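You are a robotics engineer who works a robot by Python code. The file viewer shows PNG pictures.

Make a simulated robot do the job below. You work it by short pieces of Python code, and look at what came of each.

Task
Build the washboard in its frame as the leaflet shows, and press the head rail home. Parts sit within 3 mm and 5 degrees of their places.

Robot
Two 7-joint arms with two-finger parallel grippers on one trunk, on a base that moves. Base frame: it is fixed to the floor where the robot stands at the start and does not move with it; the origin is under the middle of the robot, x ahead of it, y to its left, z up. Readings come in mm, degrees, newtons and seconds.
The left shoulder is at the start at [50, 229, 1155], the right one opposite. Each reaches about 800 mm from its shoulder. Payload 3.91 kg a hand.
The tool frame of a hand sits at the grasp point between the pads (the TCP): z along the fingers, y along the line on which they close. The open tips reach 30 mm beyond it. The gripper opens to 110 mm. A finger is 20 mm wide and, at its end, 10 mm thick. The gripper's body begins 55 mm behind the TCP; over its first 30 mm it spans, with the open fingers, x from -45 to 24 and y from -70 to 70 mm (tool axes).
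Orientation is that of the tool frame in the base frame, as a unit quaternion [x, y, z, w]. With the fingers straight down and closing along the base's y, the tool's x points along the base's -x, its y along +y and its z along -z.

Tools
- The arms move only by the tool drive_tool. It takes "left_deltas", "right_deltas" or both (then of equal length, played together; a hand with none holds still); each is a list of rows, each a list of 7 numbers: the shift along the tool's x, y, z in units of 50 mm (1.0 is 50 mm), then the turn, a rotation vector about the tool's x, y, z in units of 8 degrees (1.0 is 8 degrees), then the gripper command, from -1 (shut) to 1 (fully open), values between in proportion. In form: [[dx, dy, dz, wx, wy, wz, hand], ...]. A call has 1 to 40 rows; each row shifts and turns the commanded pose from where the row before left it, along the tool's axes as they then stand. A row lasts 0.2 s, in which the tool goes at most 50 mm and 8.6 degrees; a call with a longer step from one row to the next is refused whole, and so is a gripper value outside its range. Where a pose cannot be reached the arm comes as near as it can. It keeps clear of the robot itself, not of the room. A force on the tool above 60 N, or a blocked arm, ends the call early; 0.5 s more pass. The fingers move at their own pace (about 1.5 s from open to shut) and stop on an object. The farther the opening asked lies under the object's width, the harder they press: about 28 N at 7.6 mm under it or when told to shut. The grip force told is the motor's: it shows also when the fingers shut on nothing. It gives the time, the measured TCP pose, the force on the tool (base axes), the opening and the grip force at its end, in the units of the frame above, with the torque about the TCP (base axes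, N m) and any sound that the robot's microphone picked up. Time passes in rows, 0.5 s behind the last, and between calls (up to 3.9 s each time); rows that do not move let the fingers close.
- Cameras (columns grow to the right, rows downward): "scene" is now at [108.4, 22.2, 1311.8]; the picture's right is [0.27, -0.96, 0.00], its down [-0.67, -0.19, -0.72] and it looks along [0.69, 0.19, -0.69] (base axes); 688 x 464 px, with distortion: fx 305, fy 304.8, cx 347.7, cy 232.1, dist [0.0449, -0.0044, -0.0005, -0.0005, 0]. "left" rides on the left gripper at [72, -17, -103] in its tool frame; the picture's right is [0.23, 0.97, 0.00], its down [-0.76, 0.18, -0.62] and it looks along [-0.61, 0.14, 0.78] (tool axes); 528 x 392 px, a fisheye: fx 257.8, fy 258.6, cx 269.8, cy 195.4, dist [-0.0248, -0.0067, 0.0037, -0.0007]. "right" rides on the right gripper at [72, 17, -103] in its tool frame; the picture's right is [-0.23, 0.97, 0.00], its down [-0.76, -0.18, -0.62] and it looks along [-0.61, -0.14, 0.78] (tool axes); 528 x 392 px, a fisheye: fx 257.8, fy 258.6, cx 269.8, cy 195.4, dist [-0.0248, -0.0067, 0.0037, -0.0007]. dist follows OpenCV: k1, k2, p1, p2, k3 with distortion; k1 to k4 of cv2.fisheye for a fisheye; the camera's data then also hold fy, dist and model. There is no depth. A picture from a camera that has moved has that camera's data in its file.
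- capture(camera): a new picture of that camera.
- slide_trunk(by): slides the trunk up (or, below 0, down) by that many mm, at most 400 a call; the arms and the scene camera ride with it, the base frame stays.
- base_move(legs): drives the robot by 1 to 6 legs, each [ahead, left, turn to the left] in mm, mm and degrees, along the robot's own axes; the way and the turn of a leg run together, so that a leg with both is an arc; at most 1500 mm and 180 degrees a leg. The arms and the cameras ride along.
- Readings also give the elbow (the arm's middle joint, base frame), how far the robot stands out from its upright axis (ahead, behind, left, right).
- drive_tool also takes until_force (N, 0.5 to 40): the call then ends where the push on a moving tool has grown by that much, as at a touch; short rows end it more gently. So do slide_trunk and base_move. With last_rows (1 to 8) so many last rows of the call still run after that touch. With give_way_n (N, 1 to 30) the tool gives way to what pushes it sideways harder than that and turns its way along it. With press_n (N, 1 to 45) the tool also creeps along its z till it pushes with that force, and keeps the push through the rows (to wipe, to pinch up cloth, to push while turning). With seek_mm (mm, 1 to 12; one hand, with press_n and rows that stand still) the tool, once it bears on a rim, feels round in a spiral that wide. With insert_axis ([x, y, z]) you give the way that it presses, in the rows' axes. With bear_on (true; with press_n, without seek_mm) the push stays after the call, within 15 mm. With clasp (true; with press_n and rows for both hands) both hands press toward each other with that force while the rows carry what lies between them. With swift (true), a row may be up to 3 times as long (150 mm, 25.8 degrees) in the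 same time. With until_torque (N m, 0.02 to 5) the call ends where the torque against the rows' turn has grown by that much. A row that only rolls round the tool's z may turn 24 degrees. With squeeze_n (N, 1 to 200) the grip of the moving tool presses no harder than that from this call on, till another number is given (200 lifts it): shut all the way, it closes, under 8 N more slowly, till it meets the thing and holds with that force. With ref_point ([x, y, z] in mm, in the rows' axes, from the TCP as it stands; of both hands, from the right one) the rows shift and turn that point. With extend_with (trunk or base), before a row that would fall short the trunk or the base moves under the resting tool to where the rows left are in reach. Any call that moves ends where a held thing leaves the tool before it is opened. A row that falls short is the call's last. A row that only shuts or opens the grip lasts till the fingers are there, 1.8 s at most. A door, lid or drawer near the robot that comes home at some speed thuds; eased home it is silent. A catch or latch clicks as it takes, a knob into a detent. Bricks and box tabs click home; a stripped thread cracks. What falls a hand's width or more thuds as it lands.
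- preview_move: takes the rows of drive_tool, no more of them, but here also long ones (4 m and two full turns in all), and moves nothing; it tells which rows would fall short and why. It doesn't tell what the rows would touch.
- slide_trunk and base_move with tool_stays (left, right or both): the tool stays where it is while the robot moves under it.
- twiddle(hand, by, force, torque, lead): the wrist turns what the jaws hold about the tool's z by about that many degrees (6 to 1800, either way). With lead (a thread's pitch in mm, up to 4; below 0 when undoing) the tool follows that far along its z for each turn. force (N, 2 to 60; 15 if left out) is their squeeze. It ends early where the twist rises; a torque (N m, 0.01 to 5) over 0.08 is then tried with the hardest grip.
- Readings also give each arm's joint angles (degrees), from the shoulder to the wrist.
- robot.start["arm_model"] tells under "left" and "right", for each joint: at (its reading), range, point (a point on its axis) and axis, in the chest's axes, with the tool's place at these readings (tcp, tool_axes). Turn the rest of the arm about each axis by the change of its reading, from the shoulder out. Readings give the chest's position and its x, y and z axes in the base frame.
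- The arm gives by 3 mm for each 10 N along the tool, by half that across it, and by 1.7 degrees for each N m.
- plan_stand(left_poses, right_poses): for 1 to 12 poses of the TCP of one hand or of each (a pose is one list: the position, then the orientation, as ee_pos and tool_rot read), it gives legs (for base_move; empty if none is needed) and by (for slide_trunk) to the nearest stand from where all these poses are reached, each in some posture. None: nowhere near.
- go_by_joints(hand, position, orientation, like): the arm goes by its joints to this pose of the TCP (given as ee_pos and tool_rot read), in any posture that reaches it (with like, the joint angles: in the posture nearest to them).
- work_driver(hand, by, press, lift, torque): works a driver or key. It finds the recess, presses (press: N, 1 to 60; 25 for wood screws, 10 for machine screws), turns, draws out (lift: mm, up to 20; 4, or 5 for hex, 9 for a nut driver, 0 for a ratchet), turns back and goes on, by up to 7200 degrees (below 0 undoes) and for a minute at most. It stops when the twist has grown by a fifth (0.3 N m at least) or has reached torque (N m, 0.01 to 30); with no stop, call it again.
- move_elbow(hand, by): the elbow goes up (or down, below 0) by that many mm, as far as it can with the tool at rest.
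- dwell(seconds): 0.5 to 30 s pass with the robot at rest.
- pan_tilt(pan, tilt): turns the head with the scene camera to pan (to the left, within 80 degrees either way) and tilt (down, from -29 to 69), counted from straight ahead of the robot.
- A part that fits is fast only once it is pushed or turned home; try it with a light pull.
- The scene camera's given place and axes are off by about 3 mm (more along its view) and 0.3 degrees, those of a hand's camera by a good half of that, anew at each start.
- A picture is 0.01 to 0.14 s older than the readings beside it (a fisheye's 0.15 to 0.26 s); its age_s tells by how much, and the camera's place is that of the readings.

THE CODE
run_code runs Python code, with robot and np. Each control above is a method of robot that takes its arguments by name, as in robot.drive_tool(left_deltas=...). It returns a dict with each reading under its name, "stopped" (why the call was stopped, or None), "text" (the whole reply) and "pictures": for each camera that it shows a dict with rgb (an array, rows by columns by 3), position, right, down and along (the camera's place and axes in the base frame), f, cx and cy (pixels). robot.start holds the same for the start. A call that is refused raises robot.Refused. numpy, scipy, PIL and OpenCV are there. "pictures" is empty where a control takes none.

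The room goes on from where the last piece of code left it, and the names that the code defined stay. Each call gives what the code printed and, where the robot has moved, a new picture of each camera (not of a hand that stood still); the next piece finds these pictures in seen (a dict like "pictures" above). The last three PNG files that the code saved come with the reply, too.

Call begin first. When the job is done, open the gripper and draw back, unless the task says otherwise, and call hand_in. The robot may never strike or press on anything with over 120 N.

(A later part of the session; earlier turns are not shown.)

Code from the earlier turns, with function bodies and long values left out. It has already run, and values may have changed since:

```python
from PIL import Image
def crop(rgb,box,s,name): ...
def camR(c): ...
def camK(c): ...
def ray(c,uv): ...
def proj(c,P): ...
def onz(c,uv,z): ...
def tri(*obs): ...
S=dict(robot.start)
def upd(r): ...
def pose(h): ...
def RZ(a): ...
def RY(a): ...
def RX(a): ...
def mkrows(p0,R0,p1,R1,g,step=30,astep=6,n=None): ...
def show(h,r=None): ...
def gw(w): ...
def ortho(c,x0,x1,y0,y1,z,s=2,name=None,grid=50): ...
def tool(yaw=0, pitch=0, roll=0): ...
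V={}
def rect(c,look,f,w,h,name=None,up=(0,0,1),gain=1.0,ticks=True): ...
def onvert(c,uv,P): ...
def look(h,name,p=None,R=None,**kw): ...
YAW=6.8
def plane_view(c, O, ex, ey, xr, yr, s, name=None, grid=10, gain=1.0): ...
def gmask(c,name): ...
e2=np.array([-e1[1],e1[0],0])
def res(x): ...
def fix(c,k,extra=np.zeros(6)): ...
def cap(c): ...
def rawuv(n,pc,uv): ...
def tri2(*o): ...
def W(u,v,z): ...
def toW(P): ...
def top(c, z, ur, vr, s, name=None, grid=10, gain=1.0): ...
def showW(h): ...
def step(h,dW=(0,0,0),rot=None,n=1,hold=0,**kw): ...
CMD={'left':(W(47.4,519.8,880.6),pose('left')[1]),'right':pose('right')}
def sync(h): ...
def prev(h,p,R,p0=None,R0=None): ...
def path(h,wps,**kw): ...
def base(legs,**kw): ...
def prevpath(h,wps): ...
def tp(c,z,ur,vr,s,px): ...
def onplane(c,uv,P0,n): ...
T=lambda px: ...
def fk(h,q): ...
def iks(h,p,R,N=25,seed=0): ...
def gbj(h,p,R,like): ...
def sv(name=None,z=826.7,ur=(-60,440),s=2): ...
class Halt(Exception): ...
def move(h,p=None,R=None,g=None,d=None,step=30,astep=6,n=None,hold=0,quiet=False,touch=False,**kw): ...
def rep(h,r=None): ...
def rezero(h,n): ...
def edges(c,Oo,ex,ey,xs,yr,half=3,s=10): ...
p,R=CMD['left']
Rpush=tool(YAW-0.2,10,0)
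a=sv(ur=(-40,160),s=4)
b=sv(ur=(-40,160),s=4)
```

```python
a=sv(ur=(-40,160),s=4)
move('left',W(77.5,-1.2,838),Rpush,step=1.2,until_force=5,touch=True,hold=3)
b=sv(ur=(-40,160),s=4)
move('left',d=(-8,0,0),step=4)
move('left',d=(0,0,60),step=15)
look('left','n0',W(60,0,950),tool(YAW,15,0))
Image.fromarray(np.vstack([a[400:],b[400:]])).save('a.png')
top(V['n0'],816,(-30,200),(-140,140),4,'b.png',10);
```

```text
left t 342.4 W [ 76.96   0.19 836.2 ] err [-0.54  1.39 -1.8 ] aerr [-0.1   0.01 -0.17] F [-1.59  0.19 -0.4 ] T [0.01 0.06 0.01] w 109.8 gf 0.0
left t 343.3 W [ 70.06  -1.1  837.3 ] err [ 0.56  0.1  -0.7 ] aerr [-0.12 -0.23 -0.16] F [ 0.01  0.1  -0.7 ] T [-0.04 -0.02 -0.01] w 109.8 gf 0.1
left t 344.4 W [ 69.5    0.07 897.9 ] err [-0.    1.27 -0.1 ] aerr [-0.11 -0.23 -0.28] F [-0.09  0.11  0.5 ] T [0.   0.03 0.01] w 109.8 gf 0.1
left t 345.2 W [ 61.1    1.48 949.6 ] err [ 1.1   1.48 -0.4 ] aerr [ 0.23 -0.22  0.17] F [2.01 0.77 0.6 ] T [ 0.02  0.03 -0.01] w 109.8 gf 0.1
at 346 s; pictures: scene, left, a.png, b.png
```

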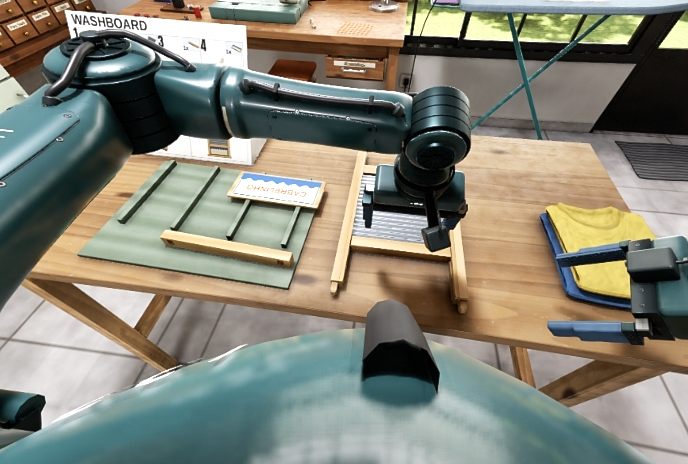

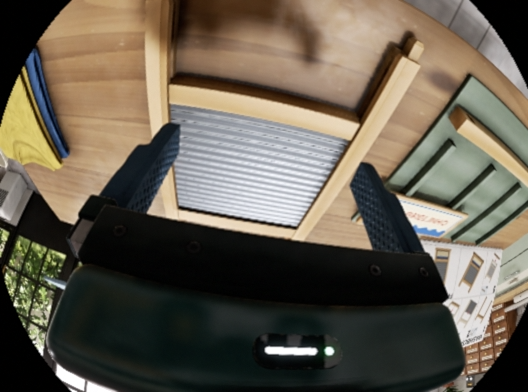

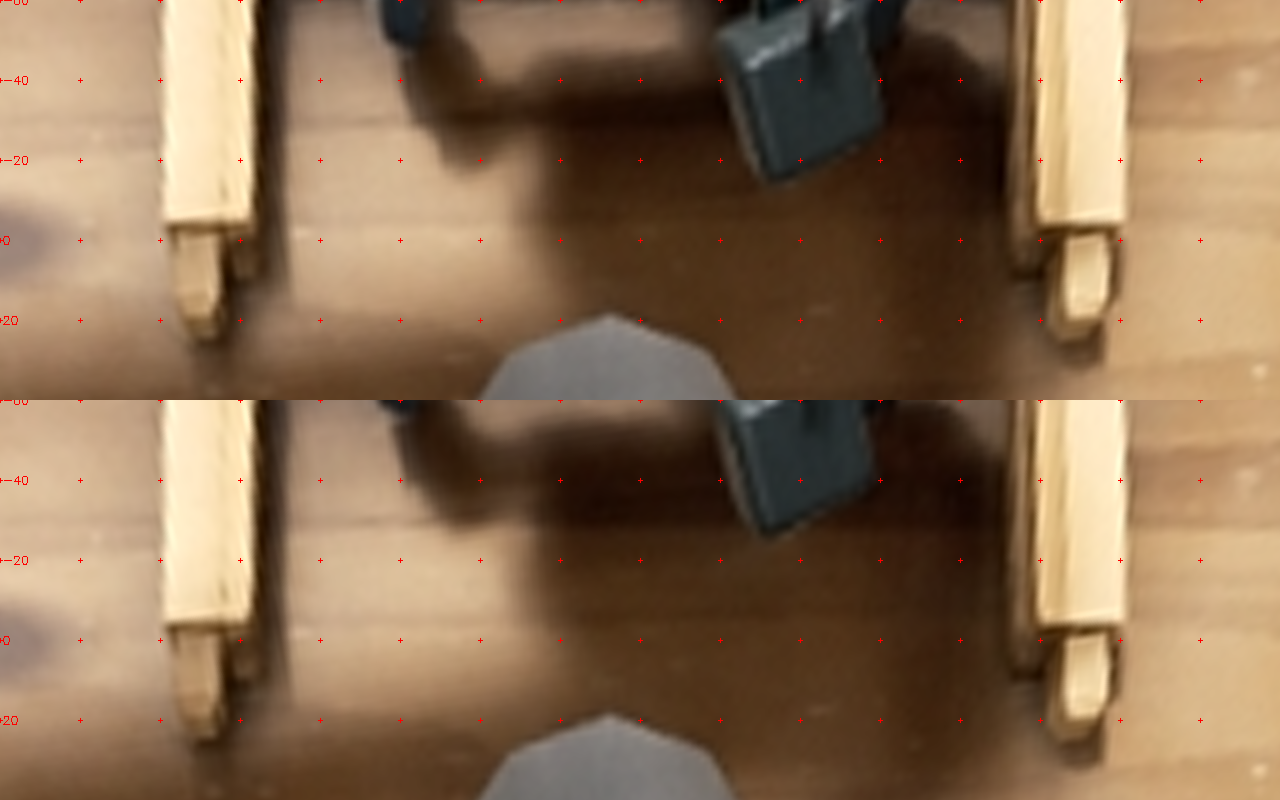

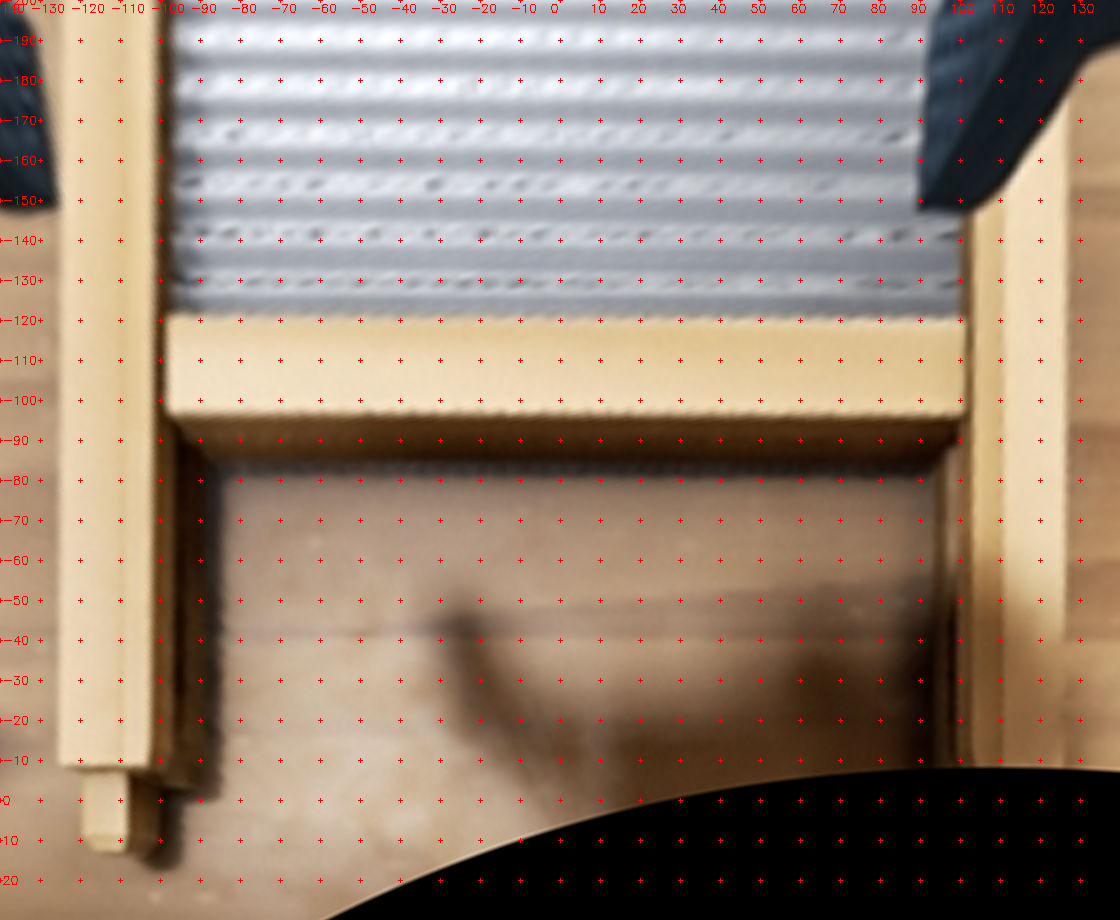

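```python
rezero('left',9)
Rpl=tool(YAW-1.9,0,90)
move('left',W(150,200,950),tool(YAW,5,50))
look('left','p0',W(223,281.2,920),Rpl,g=gw(104))
top(V['p0'],828.7,(160,290),(160,400),5,'a.png',10);
print(S['left_joint angles'],toW(S['left_elbow']))
```

```text
rezero [-0.21  0.51 -1.13 -0.07 -0.14 -0.1 ]
left t 348.1 W [148.48 200.43 952.6 ] err [-1.52  0.43  2.6 ] aerr [-0.17  0.13  0.34] F [-0.89  0.11 -1.3 ] T [-0.04  0.01  0.  ] w 109.8 gf 0.1
left t 350.3 W [221.46 280.45 920.2 ] err [-1.54 -0.75  0.2 ] aerr [ 0.19  0.31 -0.12] F [ 0.2  -0.02  0.8 ] T [ 0.01 -0.    0.02] w 104.1 gf 0.1
[86.3, 29.9, -92.0, 58.8, 89.2, -85.4, -63.0] [ -48.41  408.2  1136.9 ]
at 351 s; pictures: scene, left, a.png
```

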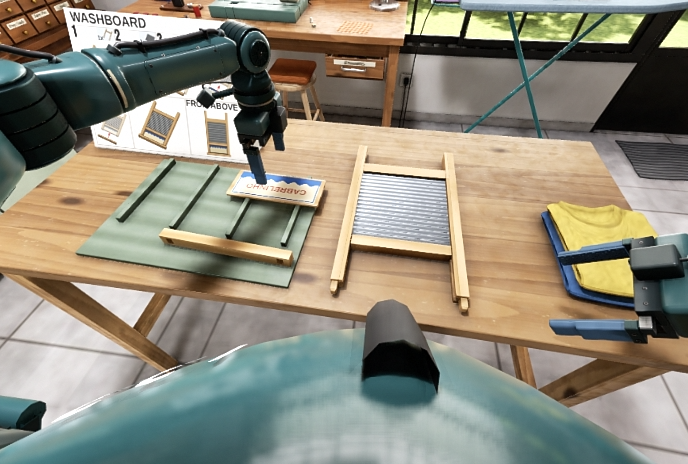

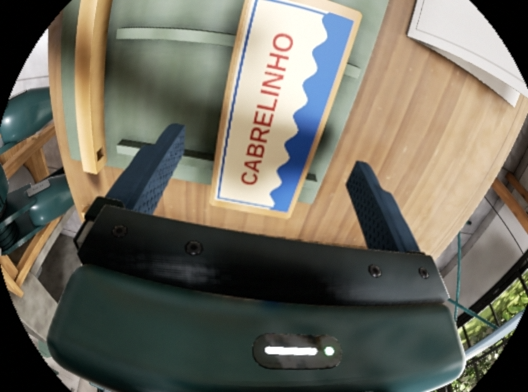

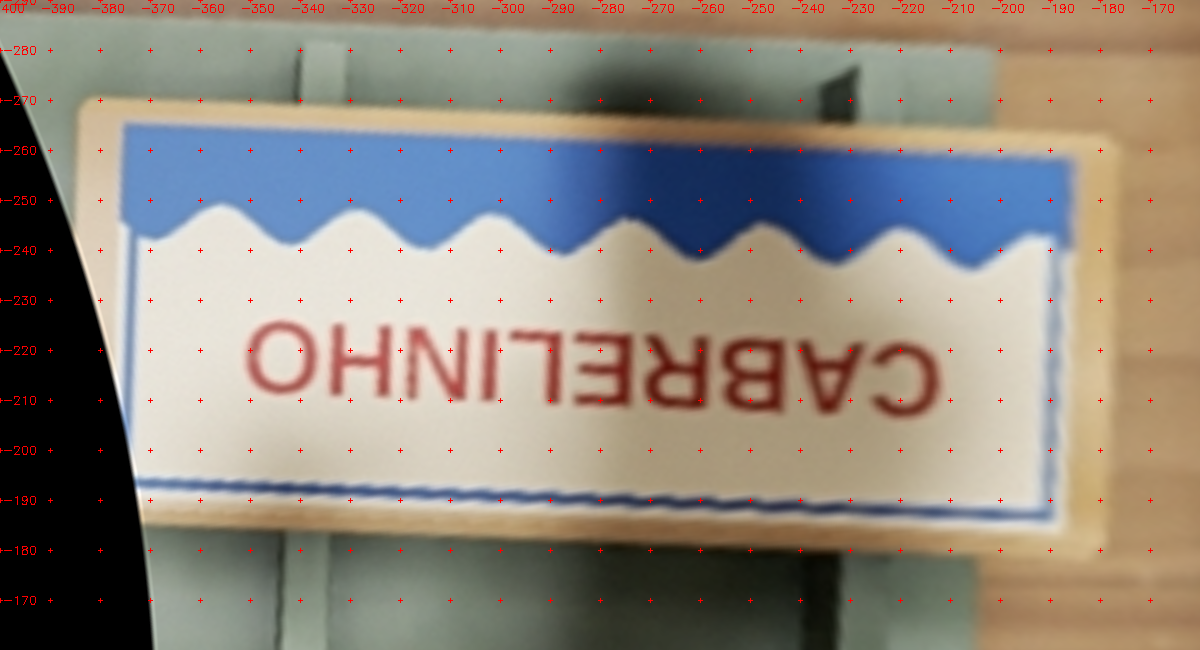

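```python
Rpl=tool(YAW-2.0,0,90)
move('left',W(224.3,281.8,868),Rpl,step=12)
move('left',W(224.3,281.8,848),Rpl,step=3,until_force=4)
p,R=CMD['left']
path('left',[(p,R,gw(w)) for w in (98,93,89,86,83,78,70,60,60)])
c=cap('left'); V['p1']=c
move('left',d=(0,0,12),step=4)
move('left',d=(-10,0,50),step=15,hold=3)
c=cap('left'); V['p2']=c
Image.fromarray(np.hstack([V['p1']['rgb'],c['rgb']])).save('a.png')
```

```text
left t 352.2 W [223.78 282.99 868.1 ] err [-0.52  1.19  0.1 ] aerr [0.17 0.15 0.31] F [0.01 0.1  0.  ] T [-0.01  0.02 -0.01] w 104.1 gf 0.0
left t 353.9 W [224.8  282.27 847.  ] err [ 0.5   0.47 -1.  ] aerr [0.17 0.15 0.31] F [ 0.35 -0.44  0.8 ] T [ 0.01 -0.01  0.03] w 104.1 gf 0.0
left t 356.5 W [224.9  282.26 847.  ] err [ 0.6   0.46 -1.  ] aerr [0.17 0.15 0.31] F [-0.02 -0.2  -0.2 ] T [ 0.02 -0.02  0.02] w 84.4 gf 26.2
left t 357.4 W [223.4  282.33 860.3 ] err [-0.9   0.53  0.3 ] aerr [0.17 0.15 0.31] F [ 0.1  -0.01 -0.5 ] T [-0.02 -0.02 -0.03] w 84.4 gf 25.9
left t 358.9 W [212.43 281.53 909.1 ] err [-1.87 -0.27 -0.9 ] aerr [0.17 0.15 0.31] F [-0.7   0.08 -0.3 ] T [-0.03 -0.02  0.02] w 84.4 gf 26.2
at 359 s; pictures: scene, left, a.png
```

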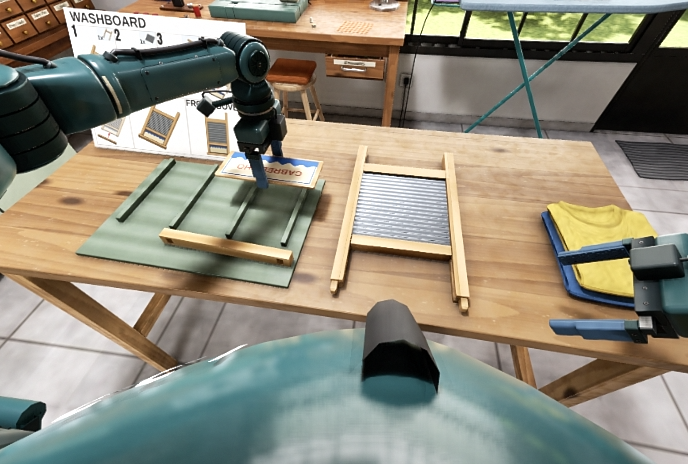

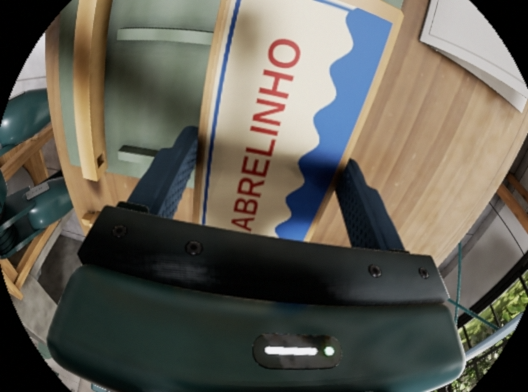

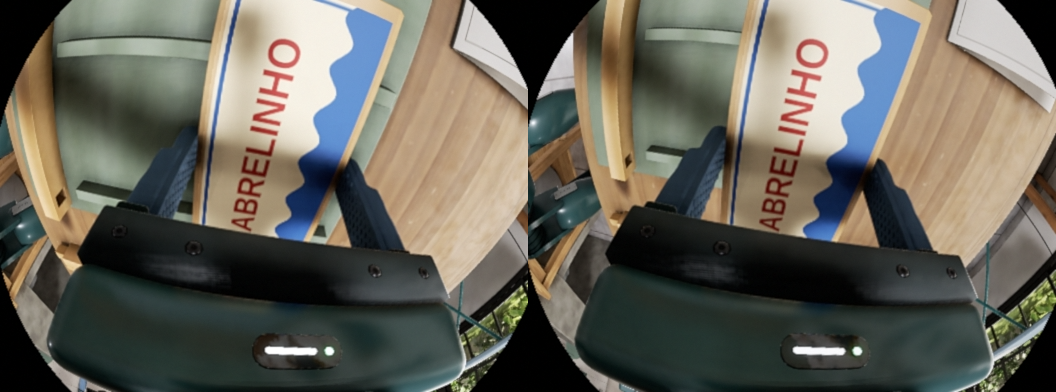

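```python
Rpl=tool(YAW-0.4,0,90)
rep('right')
prevpath('left',[(W(-70,-1.5,910),Rpl),(W(-70,-1.5,836),Rpl),(W(30,-1.5,836),Rpl)])
move('left',W(-70,-1.5,910),Rpl,step=25)
move('left',W(-70,-1.5,850),Rpl,step=8,until_force=5)
move('left',W(-68,-1.5,836),Rpl,step=3,until_force=4)
look('right','h0',W(-20,-180,915),tool(YAW+70,42,0))
H0=rect(V['h0'],W(-25,-60,815),1400,1300,700,'b.png',gain=1.2)
look('right','h1',W(-5,-155,965),tool(YAW+75,24,0))
H1=rect(V['h1'],W(-25,-70,815),1400,1300,700,'c.png',gain=1.2)
s=cap('scene'); top(s,816,(-110,40),(-150,150),4,'a.png',10);
```

```text
right t 358.9 W [ -21.93 -230.32  933.8 ] err [-1.93 -0.32  3.8 ] aerr [-0.14 -0.04 -0.22] F [-1.04 -0.28  0.3 ] T [-0.04  0.02  0.  ] w 110.3 gf 0.0
14 every row is in reach
left t 362.7 W [-71.81  -2.62 909.5 ] err [-1.81 -1.12 -0.5 ] aerr [0.25 0.07 0.09] F [-0.16  0.32 -0.4 ] T [-0.01 -0.03  0.01] w 84.4 gf 25.3
left t 365.5 W [-70.35  -2.99 851.1 ] err [-0.35 -1.49  1.1 ] aerr [0.17 0.15 0.09] F [-0.56  0.37 -0.4 ] T [-0.02  0.01  0.  ] w 84.4 gf 26.1
left t 366.9 W [-67.89  -2.68 835.3 ] err [ 0.11 -1.18 -0.7 ] aerr [0.17 0.15 0.09] F [ 1.14  0.27 -1.3 ] T [-0.05  0.02  0.  ] w 84.4 gf 26.0
right t 367.7 W [ -20.04 -179.89  915.6 ] err [-0.04  0.11  0.6 ] aerr [-0.11  0.05 -0.01] F [-0.52  0.67  0.9 ] T [-0.01 -0.03 -0.01] w 110.3 gf 0.2
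right t 369.5 W [  -6.17 -156.47  966.7 ] err [-1.17 -1.47  1.7 ] aerr [-0.02  0.06 -0.24] F [ 0.56  0.44 -1.6 ] T [0.01 0.01 0.02] w 110.3 gf 0.1
at 370 s; pictures: scene, right, left, b.png, c.png, a.png
```

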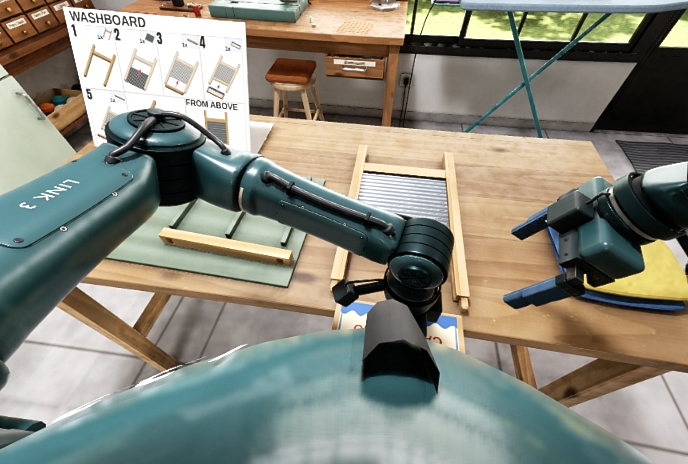

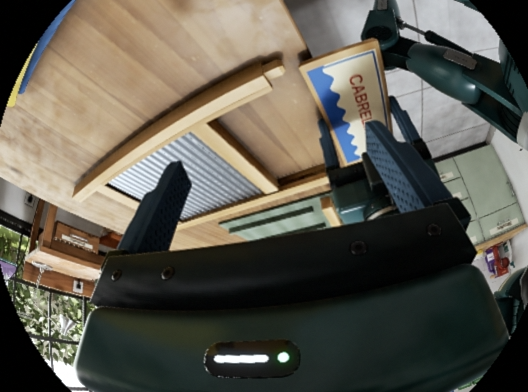

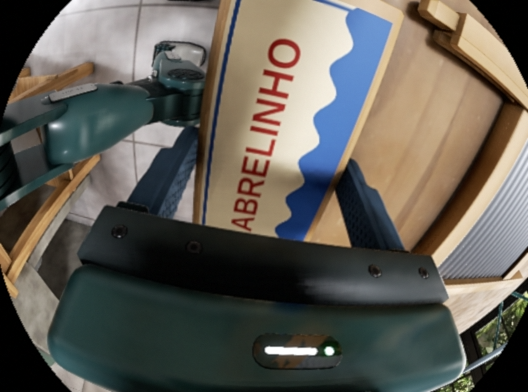

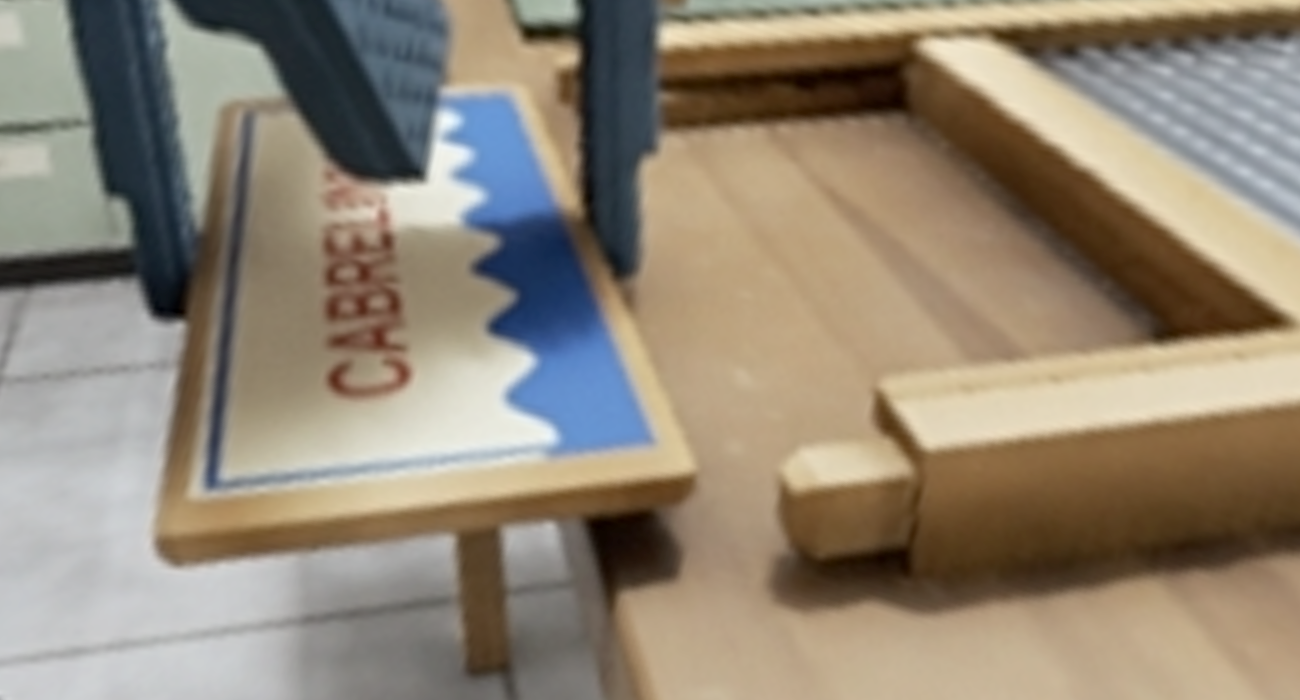

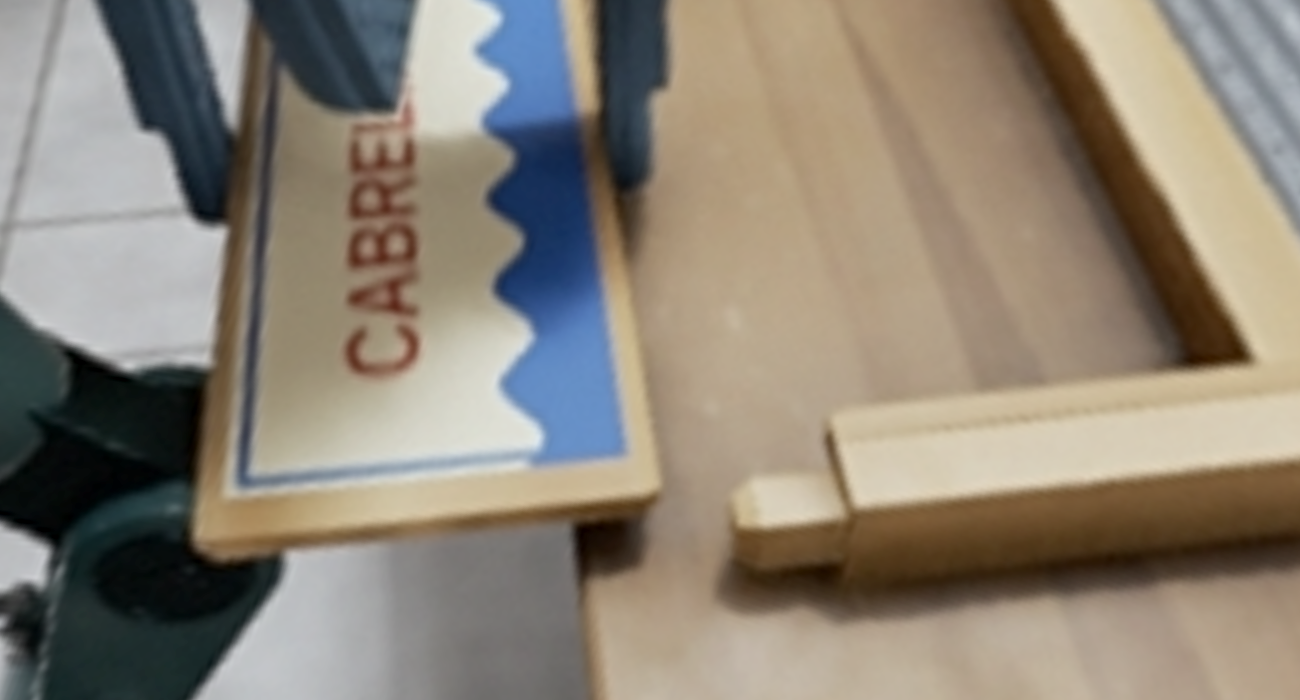

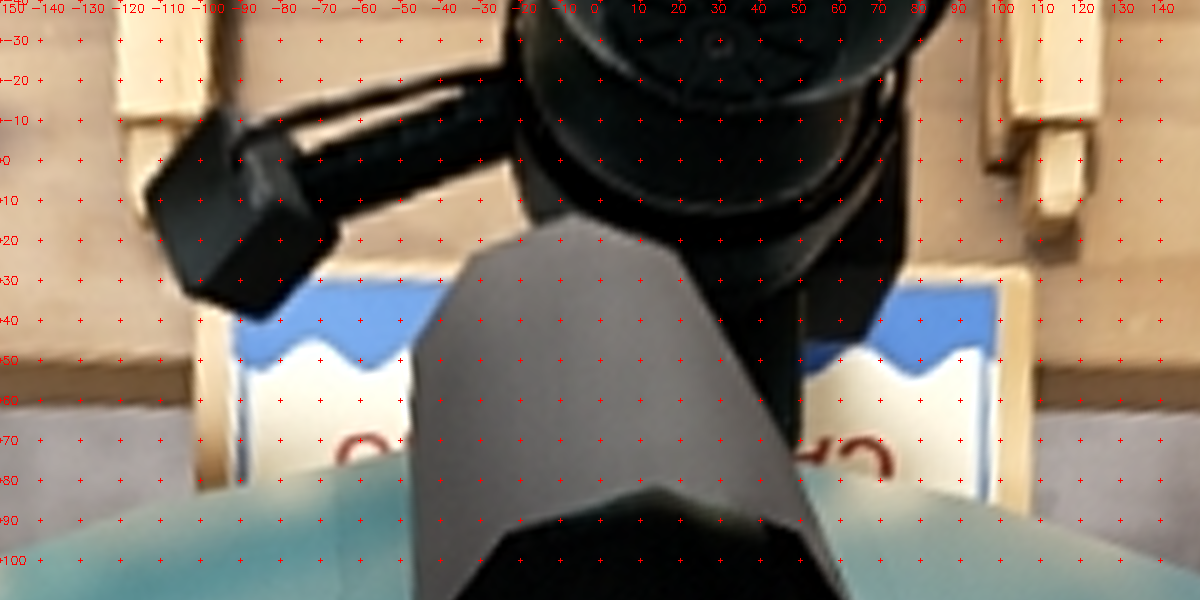

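```python
for n,a,b in [('blue FR',(656,442),(627,456)),('line NR',(209,489),(242,486)),('corner FR',(696,474),(661,492)),('RO',(922,451),(851,511)),('RI',(877,379),(829,413))]:
    P,e=tri((H0,a),(H1,b)); print(n,toW(P),e)
print('blue FL on z', toW(onz(H0,(510,91),816.5)))
c=cap('left'); V['h2']=c
H2=rect(c,W(-20,90,815),700,900,600,'a.png',up=-e2,gain=1.2)
top(c,816.5,(-120,30),(-20,130),6,'b.png',10);
```

```text
blue FR [-33.37 -99.96 820.24] [0.9, 0.8]
line NR [-104.33  -96.34  819.45] [0.5, 0.4]
corner FR [ -28.21 -107.11  817.78] [0.4, 0.4]
RO [   3.15 -122.5   827.37] [0.7, 0.7]
RI [   4.07 -101.04  827.91] [0.8, 0.7]
blue FL on z [-29.96  95.83 816.5 ]
at 370 s; pictures: a.png, b.png
```

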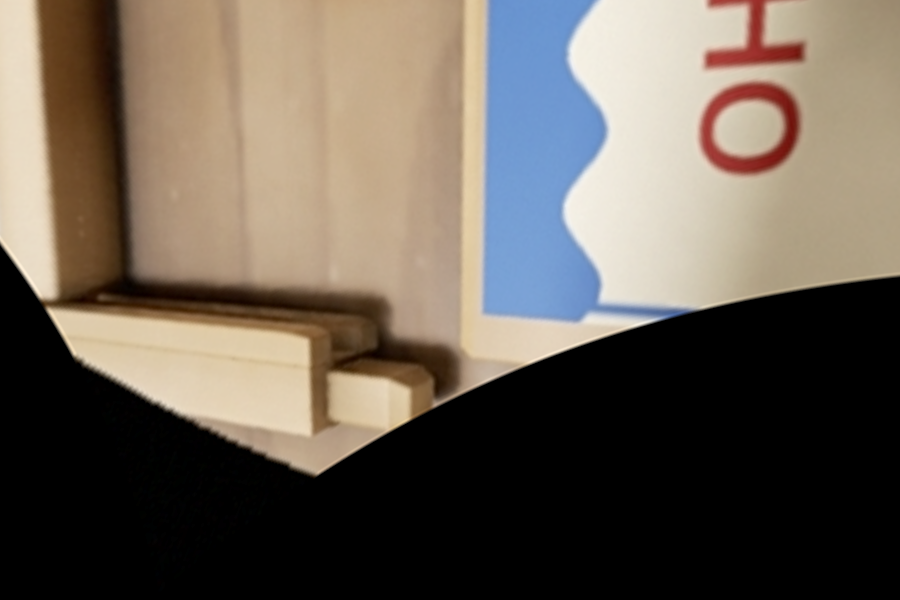

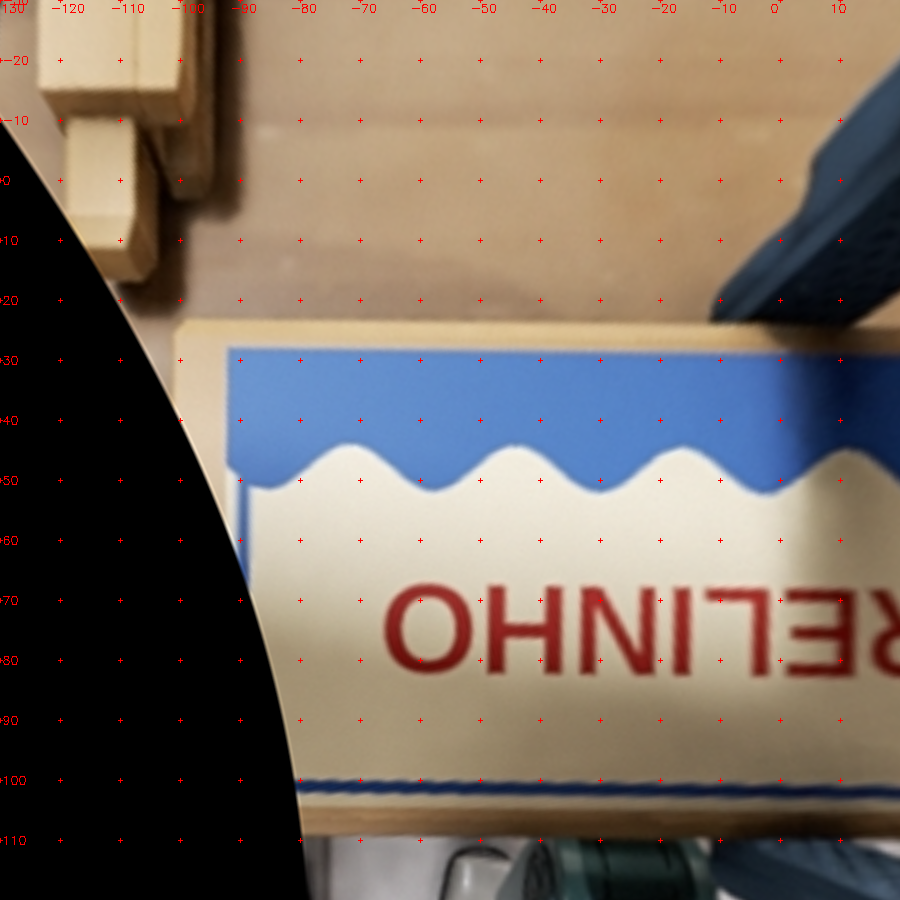

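```python
move('right',W(-10,-180,915),tool(YAW+70,42,0))
Rpl=tool(YAW-0.2,0,90)
move('left',W(-64,1.2,834.6),Rpl,n=3,until_force=4)
move('left',d=(22,0,0),step=1.5,until_force=3,touch=True,hold=3)
look('right','h3'); rect(V['h3'],W(-5,-60,815),1400,1300,600,'a.png',gain=1.2)
c=cap('left'); top(c,816.5,(-60,40),(30,130),7,'b.png',10);
```

```text
right t 371.3 W [ -11.62 -180.19  916.  ] err [-1.62 -0.19  1.  ] aerr [-0.02 -0.02 -0.12] F [-0.27  0.23 -0.3 ] T [ 0.    0.   -0.03] w 110.3 gf 0.0
left t 372.2 W [-64.45  -0.77 835.2 ] err [-0.45 -1.97  0.6 ] aerr [0.1  0.24 0.46] F [ 0.22  0.17 -1.  ] T [-0.01 -0.01  0.01] w 84.4 gf 26.2
left t 376.0 W [-41.27   0.99 833.1 ] err [ 0.73 -0.21 -1.5 ] aerr [0.1  0.24 0.46] F [-0.57  0.27  0.6 ] T [ 0.03 -0.01 -0.02] w 84.4 gf 26.3
at 377 s; pictures: scene, right, left, a.png, b.png
```

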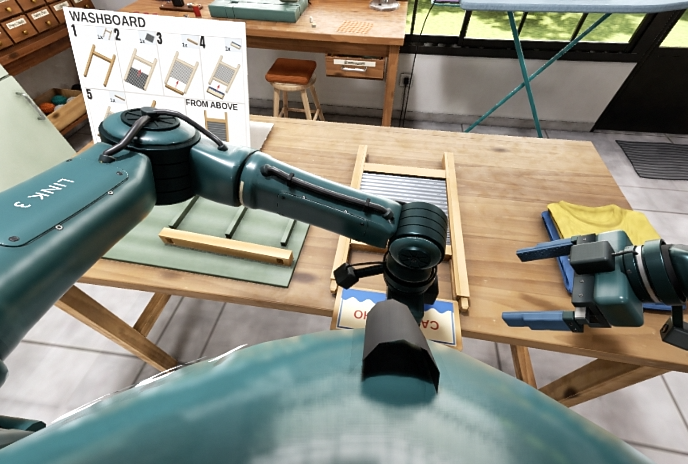

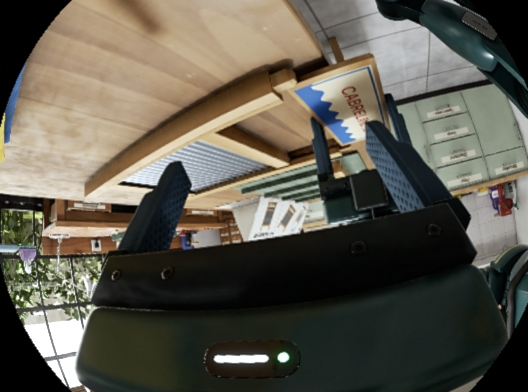

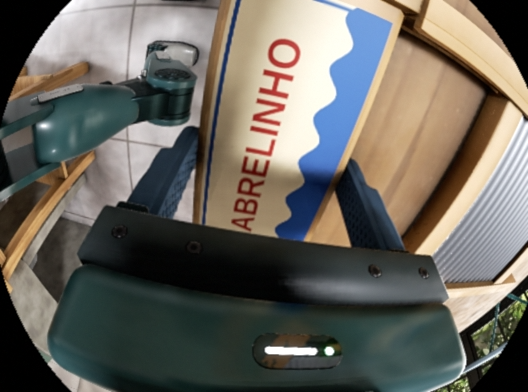

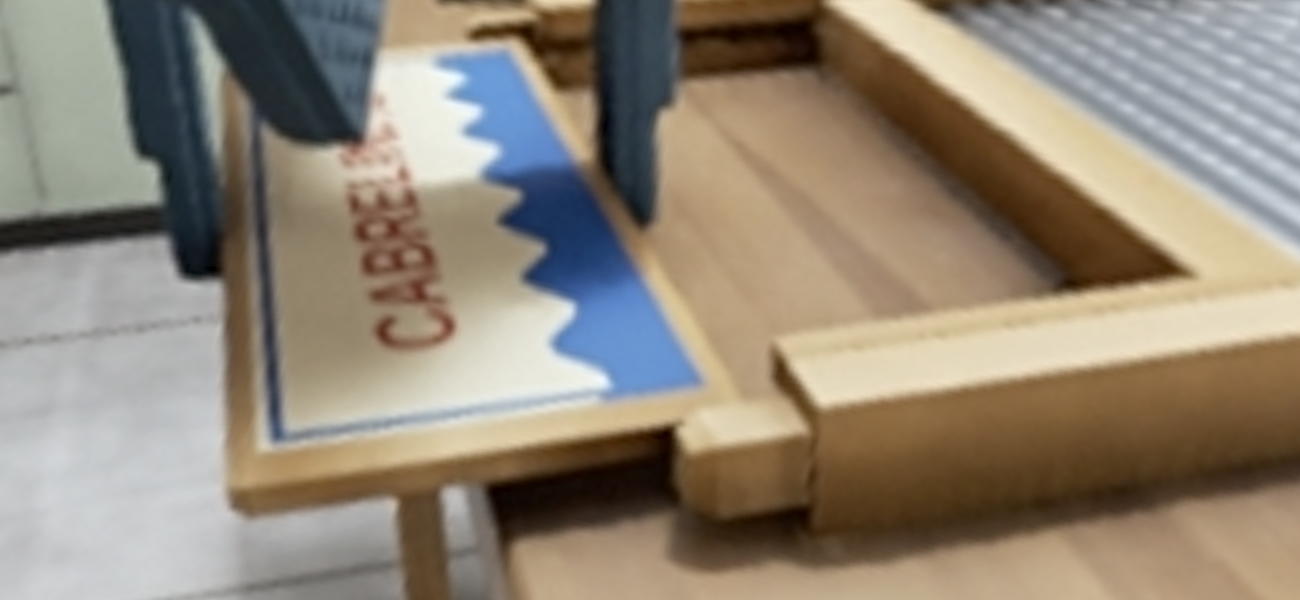

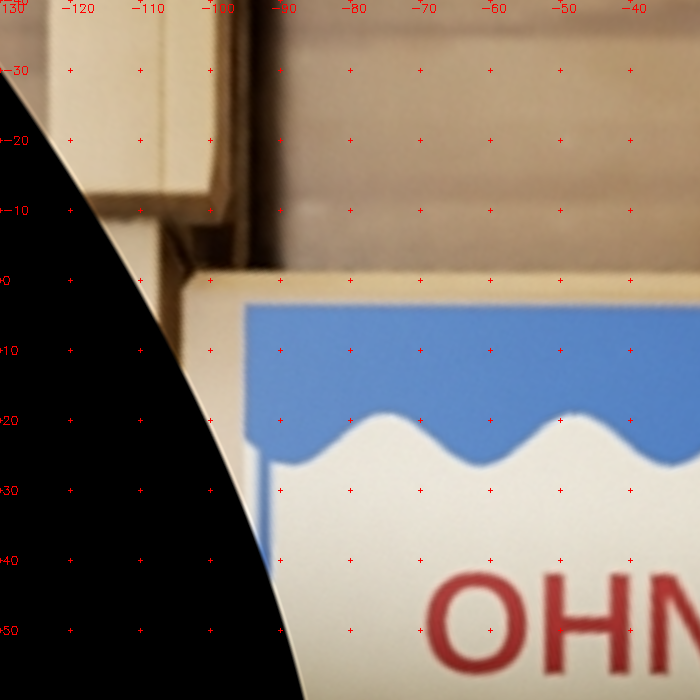

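```python
Rpl=tool(YAW-0.45,0,90)
move('left',R=Rpl,d=(24,-0.2,0),step=1.5,until_force=4,touch=True,hold=4)
look('right','h3'); rect(V['h3'],W(5,-60,815),1400,1300,600,'a.png',gain=1.2); rep('left')
```

```text
left t 381.0 W [-18.29   0.37 834.1 ] err [-0.29 -0.63 -0.5 ] aerr [0.17 0.15 0.14] F [ 0.39 -0.15  1.1 ] T [0.   0.   0.02] w 84.4 gf 25.4
left t 381.6 W [-18.29   0.37 834.1 ] err [-0.29 -0.63 -0.5 ] aerr [0.17 0.15 0.14] F [ 0.66 -0.38 -0.9 ] T [-0.01  0.   -0.01] w 84.4 gf 25.8
at 382 s; pictures: scene, left, a.png
```

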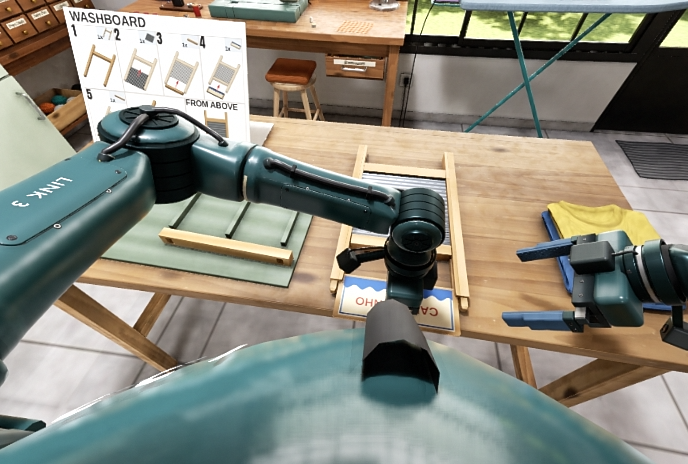

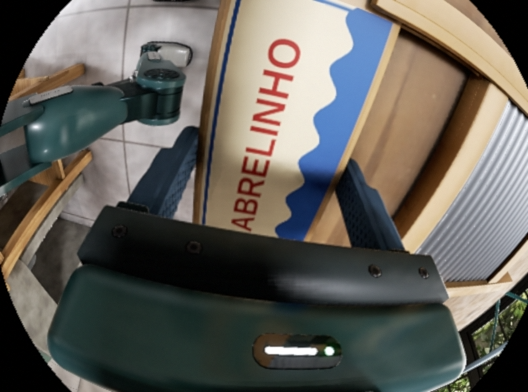

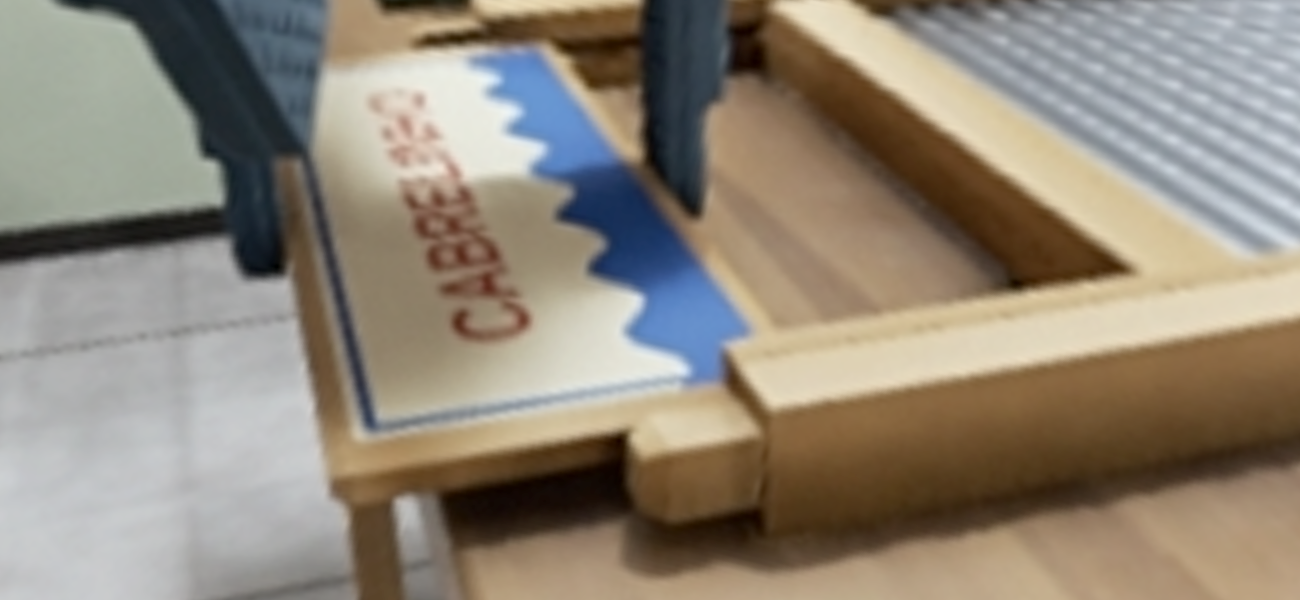

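```python
move('left',d=(46,-0.3,0),step=2.5,until_force=5,touch=True,hold=4)
look('right','h3'); rect(V['h3'],W(5,-60,815),1400,1300,600,'a.png',gain=1.2); rep('left')
```

```text
left t 386.4 W [ 28.9   -0.02 833.7 ] err [ 0.9  -0.72 -0.9 ] aerr [0.17 0.15 0.14] F [0.47 0.55 0.  ] T [ 0.04 -0.03  0.02] w 84.4 gf 26.5
left t 387.0 W [ 28.9   -0.02 833.7 ] err [ 0.9  -0.72 -0.9 ] aerr [0.17 0.15 0.14] F [ 0.5  -0.06 -0.2 ] T [-0.   -0.02 -0.03] w 84.4 gf 26.2
at 387 s; pictures: scene, left, a.png
```

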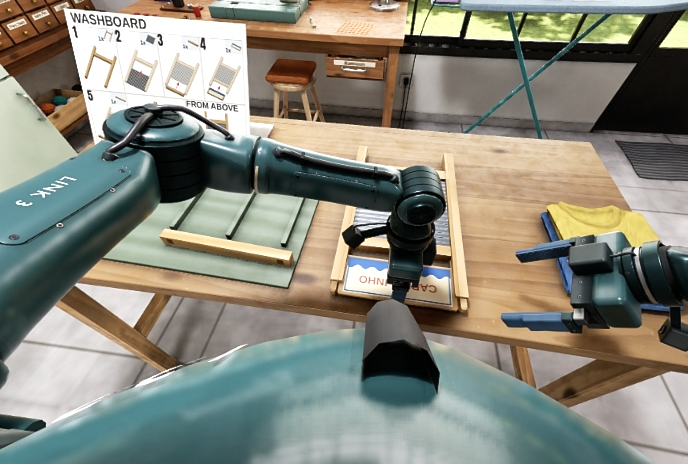

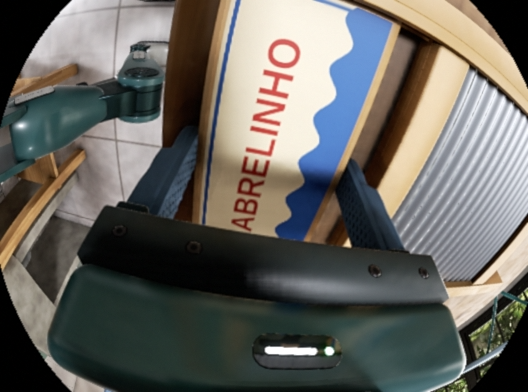

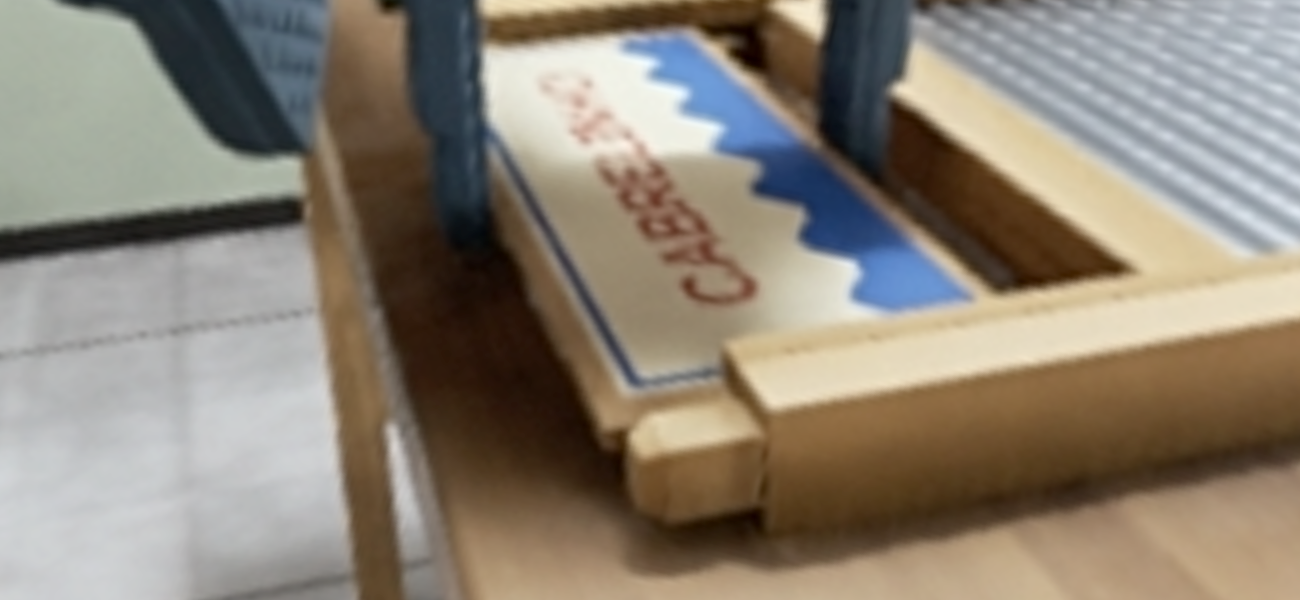

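```python
p,R=CMD['left']
path('left',[(p,R,gw(w)) for w in (84,89,93,93,93)])
move('left',d=(0,0,40),step=6)
move('right',W(-20,-235,930),tool(YAW+70,42,0))
Rpush=tool(YAW-0.3,10,0)
move('left',W(-42,-1,885),Rpush,g=1.0)
move('left',W(-42,-1,850),Rpush,step=8,until_force=5)
move('left',W(-42,-1,837),Rpush,step=4,until_force=5)
a=sv(ur=(-40,160),s=4)
move('left',W(-10,-1,837),Rpush,step=2.5,until_force=5,touch=True,hold=3)
move('left',W(-5.5,-1,837),Rpush,step=1,until_force=4,touch=True,hold=4)
b=sv(ur=(-40,160),s=4)
Image.fromarray(np.vstack([a[200:],b[200:]])).save('a.png')
```

```text
left t 388.8 W [ 28.9   -0.02 833.7 ] err [ 0.9  -0.72 -0.9 ] aerr [0.17 0.15 0.14] F [ 0.65 -0.48  0.7 ] T [ 0.01 -0.01 -0.01] w 93.0 gf 0.1
left t 390.6 W [ 28.37  -1.07 873.7 ] err [ 0.37 -1.77 -0.9 ] aerr [0.18 0.31 0.14] F [-0.37 -0.56 -0.6 ] T [-0.   -0.01  0.01] w 93.0 gf 0.0
right t 391.3 W [ -23.25 -235.5   931.8 ] err [-3.25 -0.5   1.8 ] aerr [-0.04 -0.07  0.03] F [ 0.02 -0.71 -0.2 ] T [-0.   -0.02  0.02] w 110.3 gf 0.0
left t 395.0 W [-41.53  -3.71 884.4 ] err [ 0.47 -2.71 -0.6 ] aerr [ 0.1  -0.12  0.19] F [-0.77  0.29 -0.2 ] T [ 0.03 -0.01 -0.03] w 109.7 gf 0.1
left t 396.7 W [-42.26  -3.92 848.3 ] err [-0.26 -2.92 -1.7 ] aerr [ 0.11 -0.01  0.19] F [0.6  0.83 0.2 ] T [0.02 0.01 0.  ] w 109.7 gf 0.1
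left t 397.9 W [-41.3   -0.92 837.9 ] err [0.7  0.08 0.9 ] aerr [ 0.23 -0.01  0.08] F [ 0.53  0.24 -0.5 ] T [ 0.01 -0.   -0.01] w 109.7 gf 0.0
left t 401.2 W [-10.51  -1.97 837.  ] err [-0.51 -0.97  0.  ] aerr [ 0.11 -0.    0.18] F [-0.46  0.36  0.  ] T [-0.05  0.02  0.02] w 109.7 gf 0.1
left t 403.2 W [ -6.14  -2.49 837.  ] err [-0.64 -1.49  0.  ] aerr [0.12 0.11 0.07] F [-2.87  0.44  0.1 ] T [-0.    0.08 -0.01] w 109.7 gf 0.1
at 403 s; pictures: scene, right, left, a.png
```

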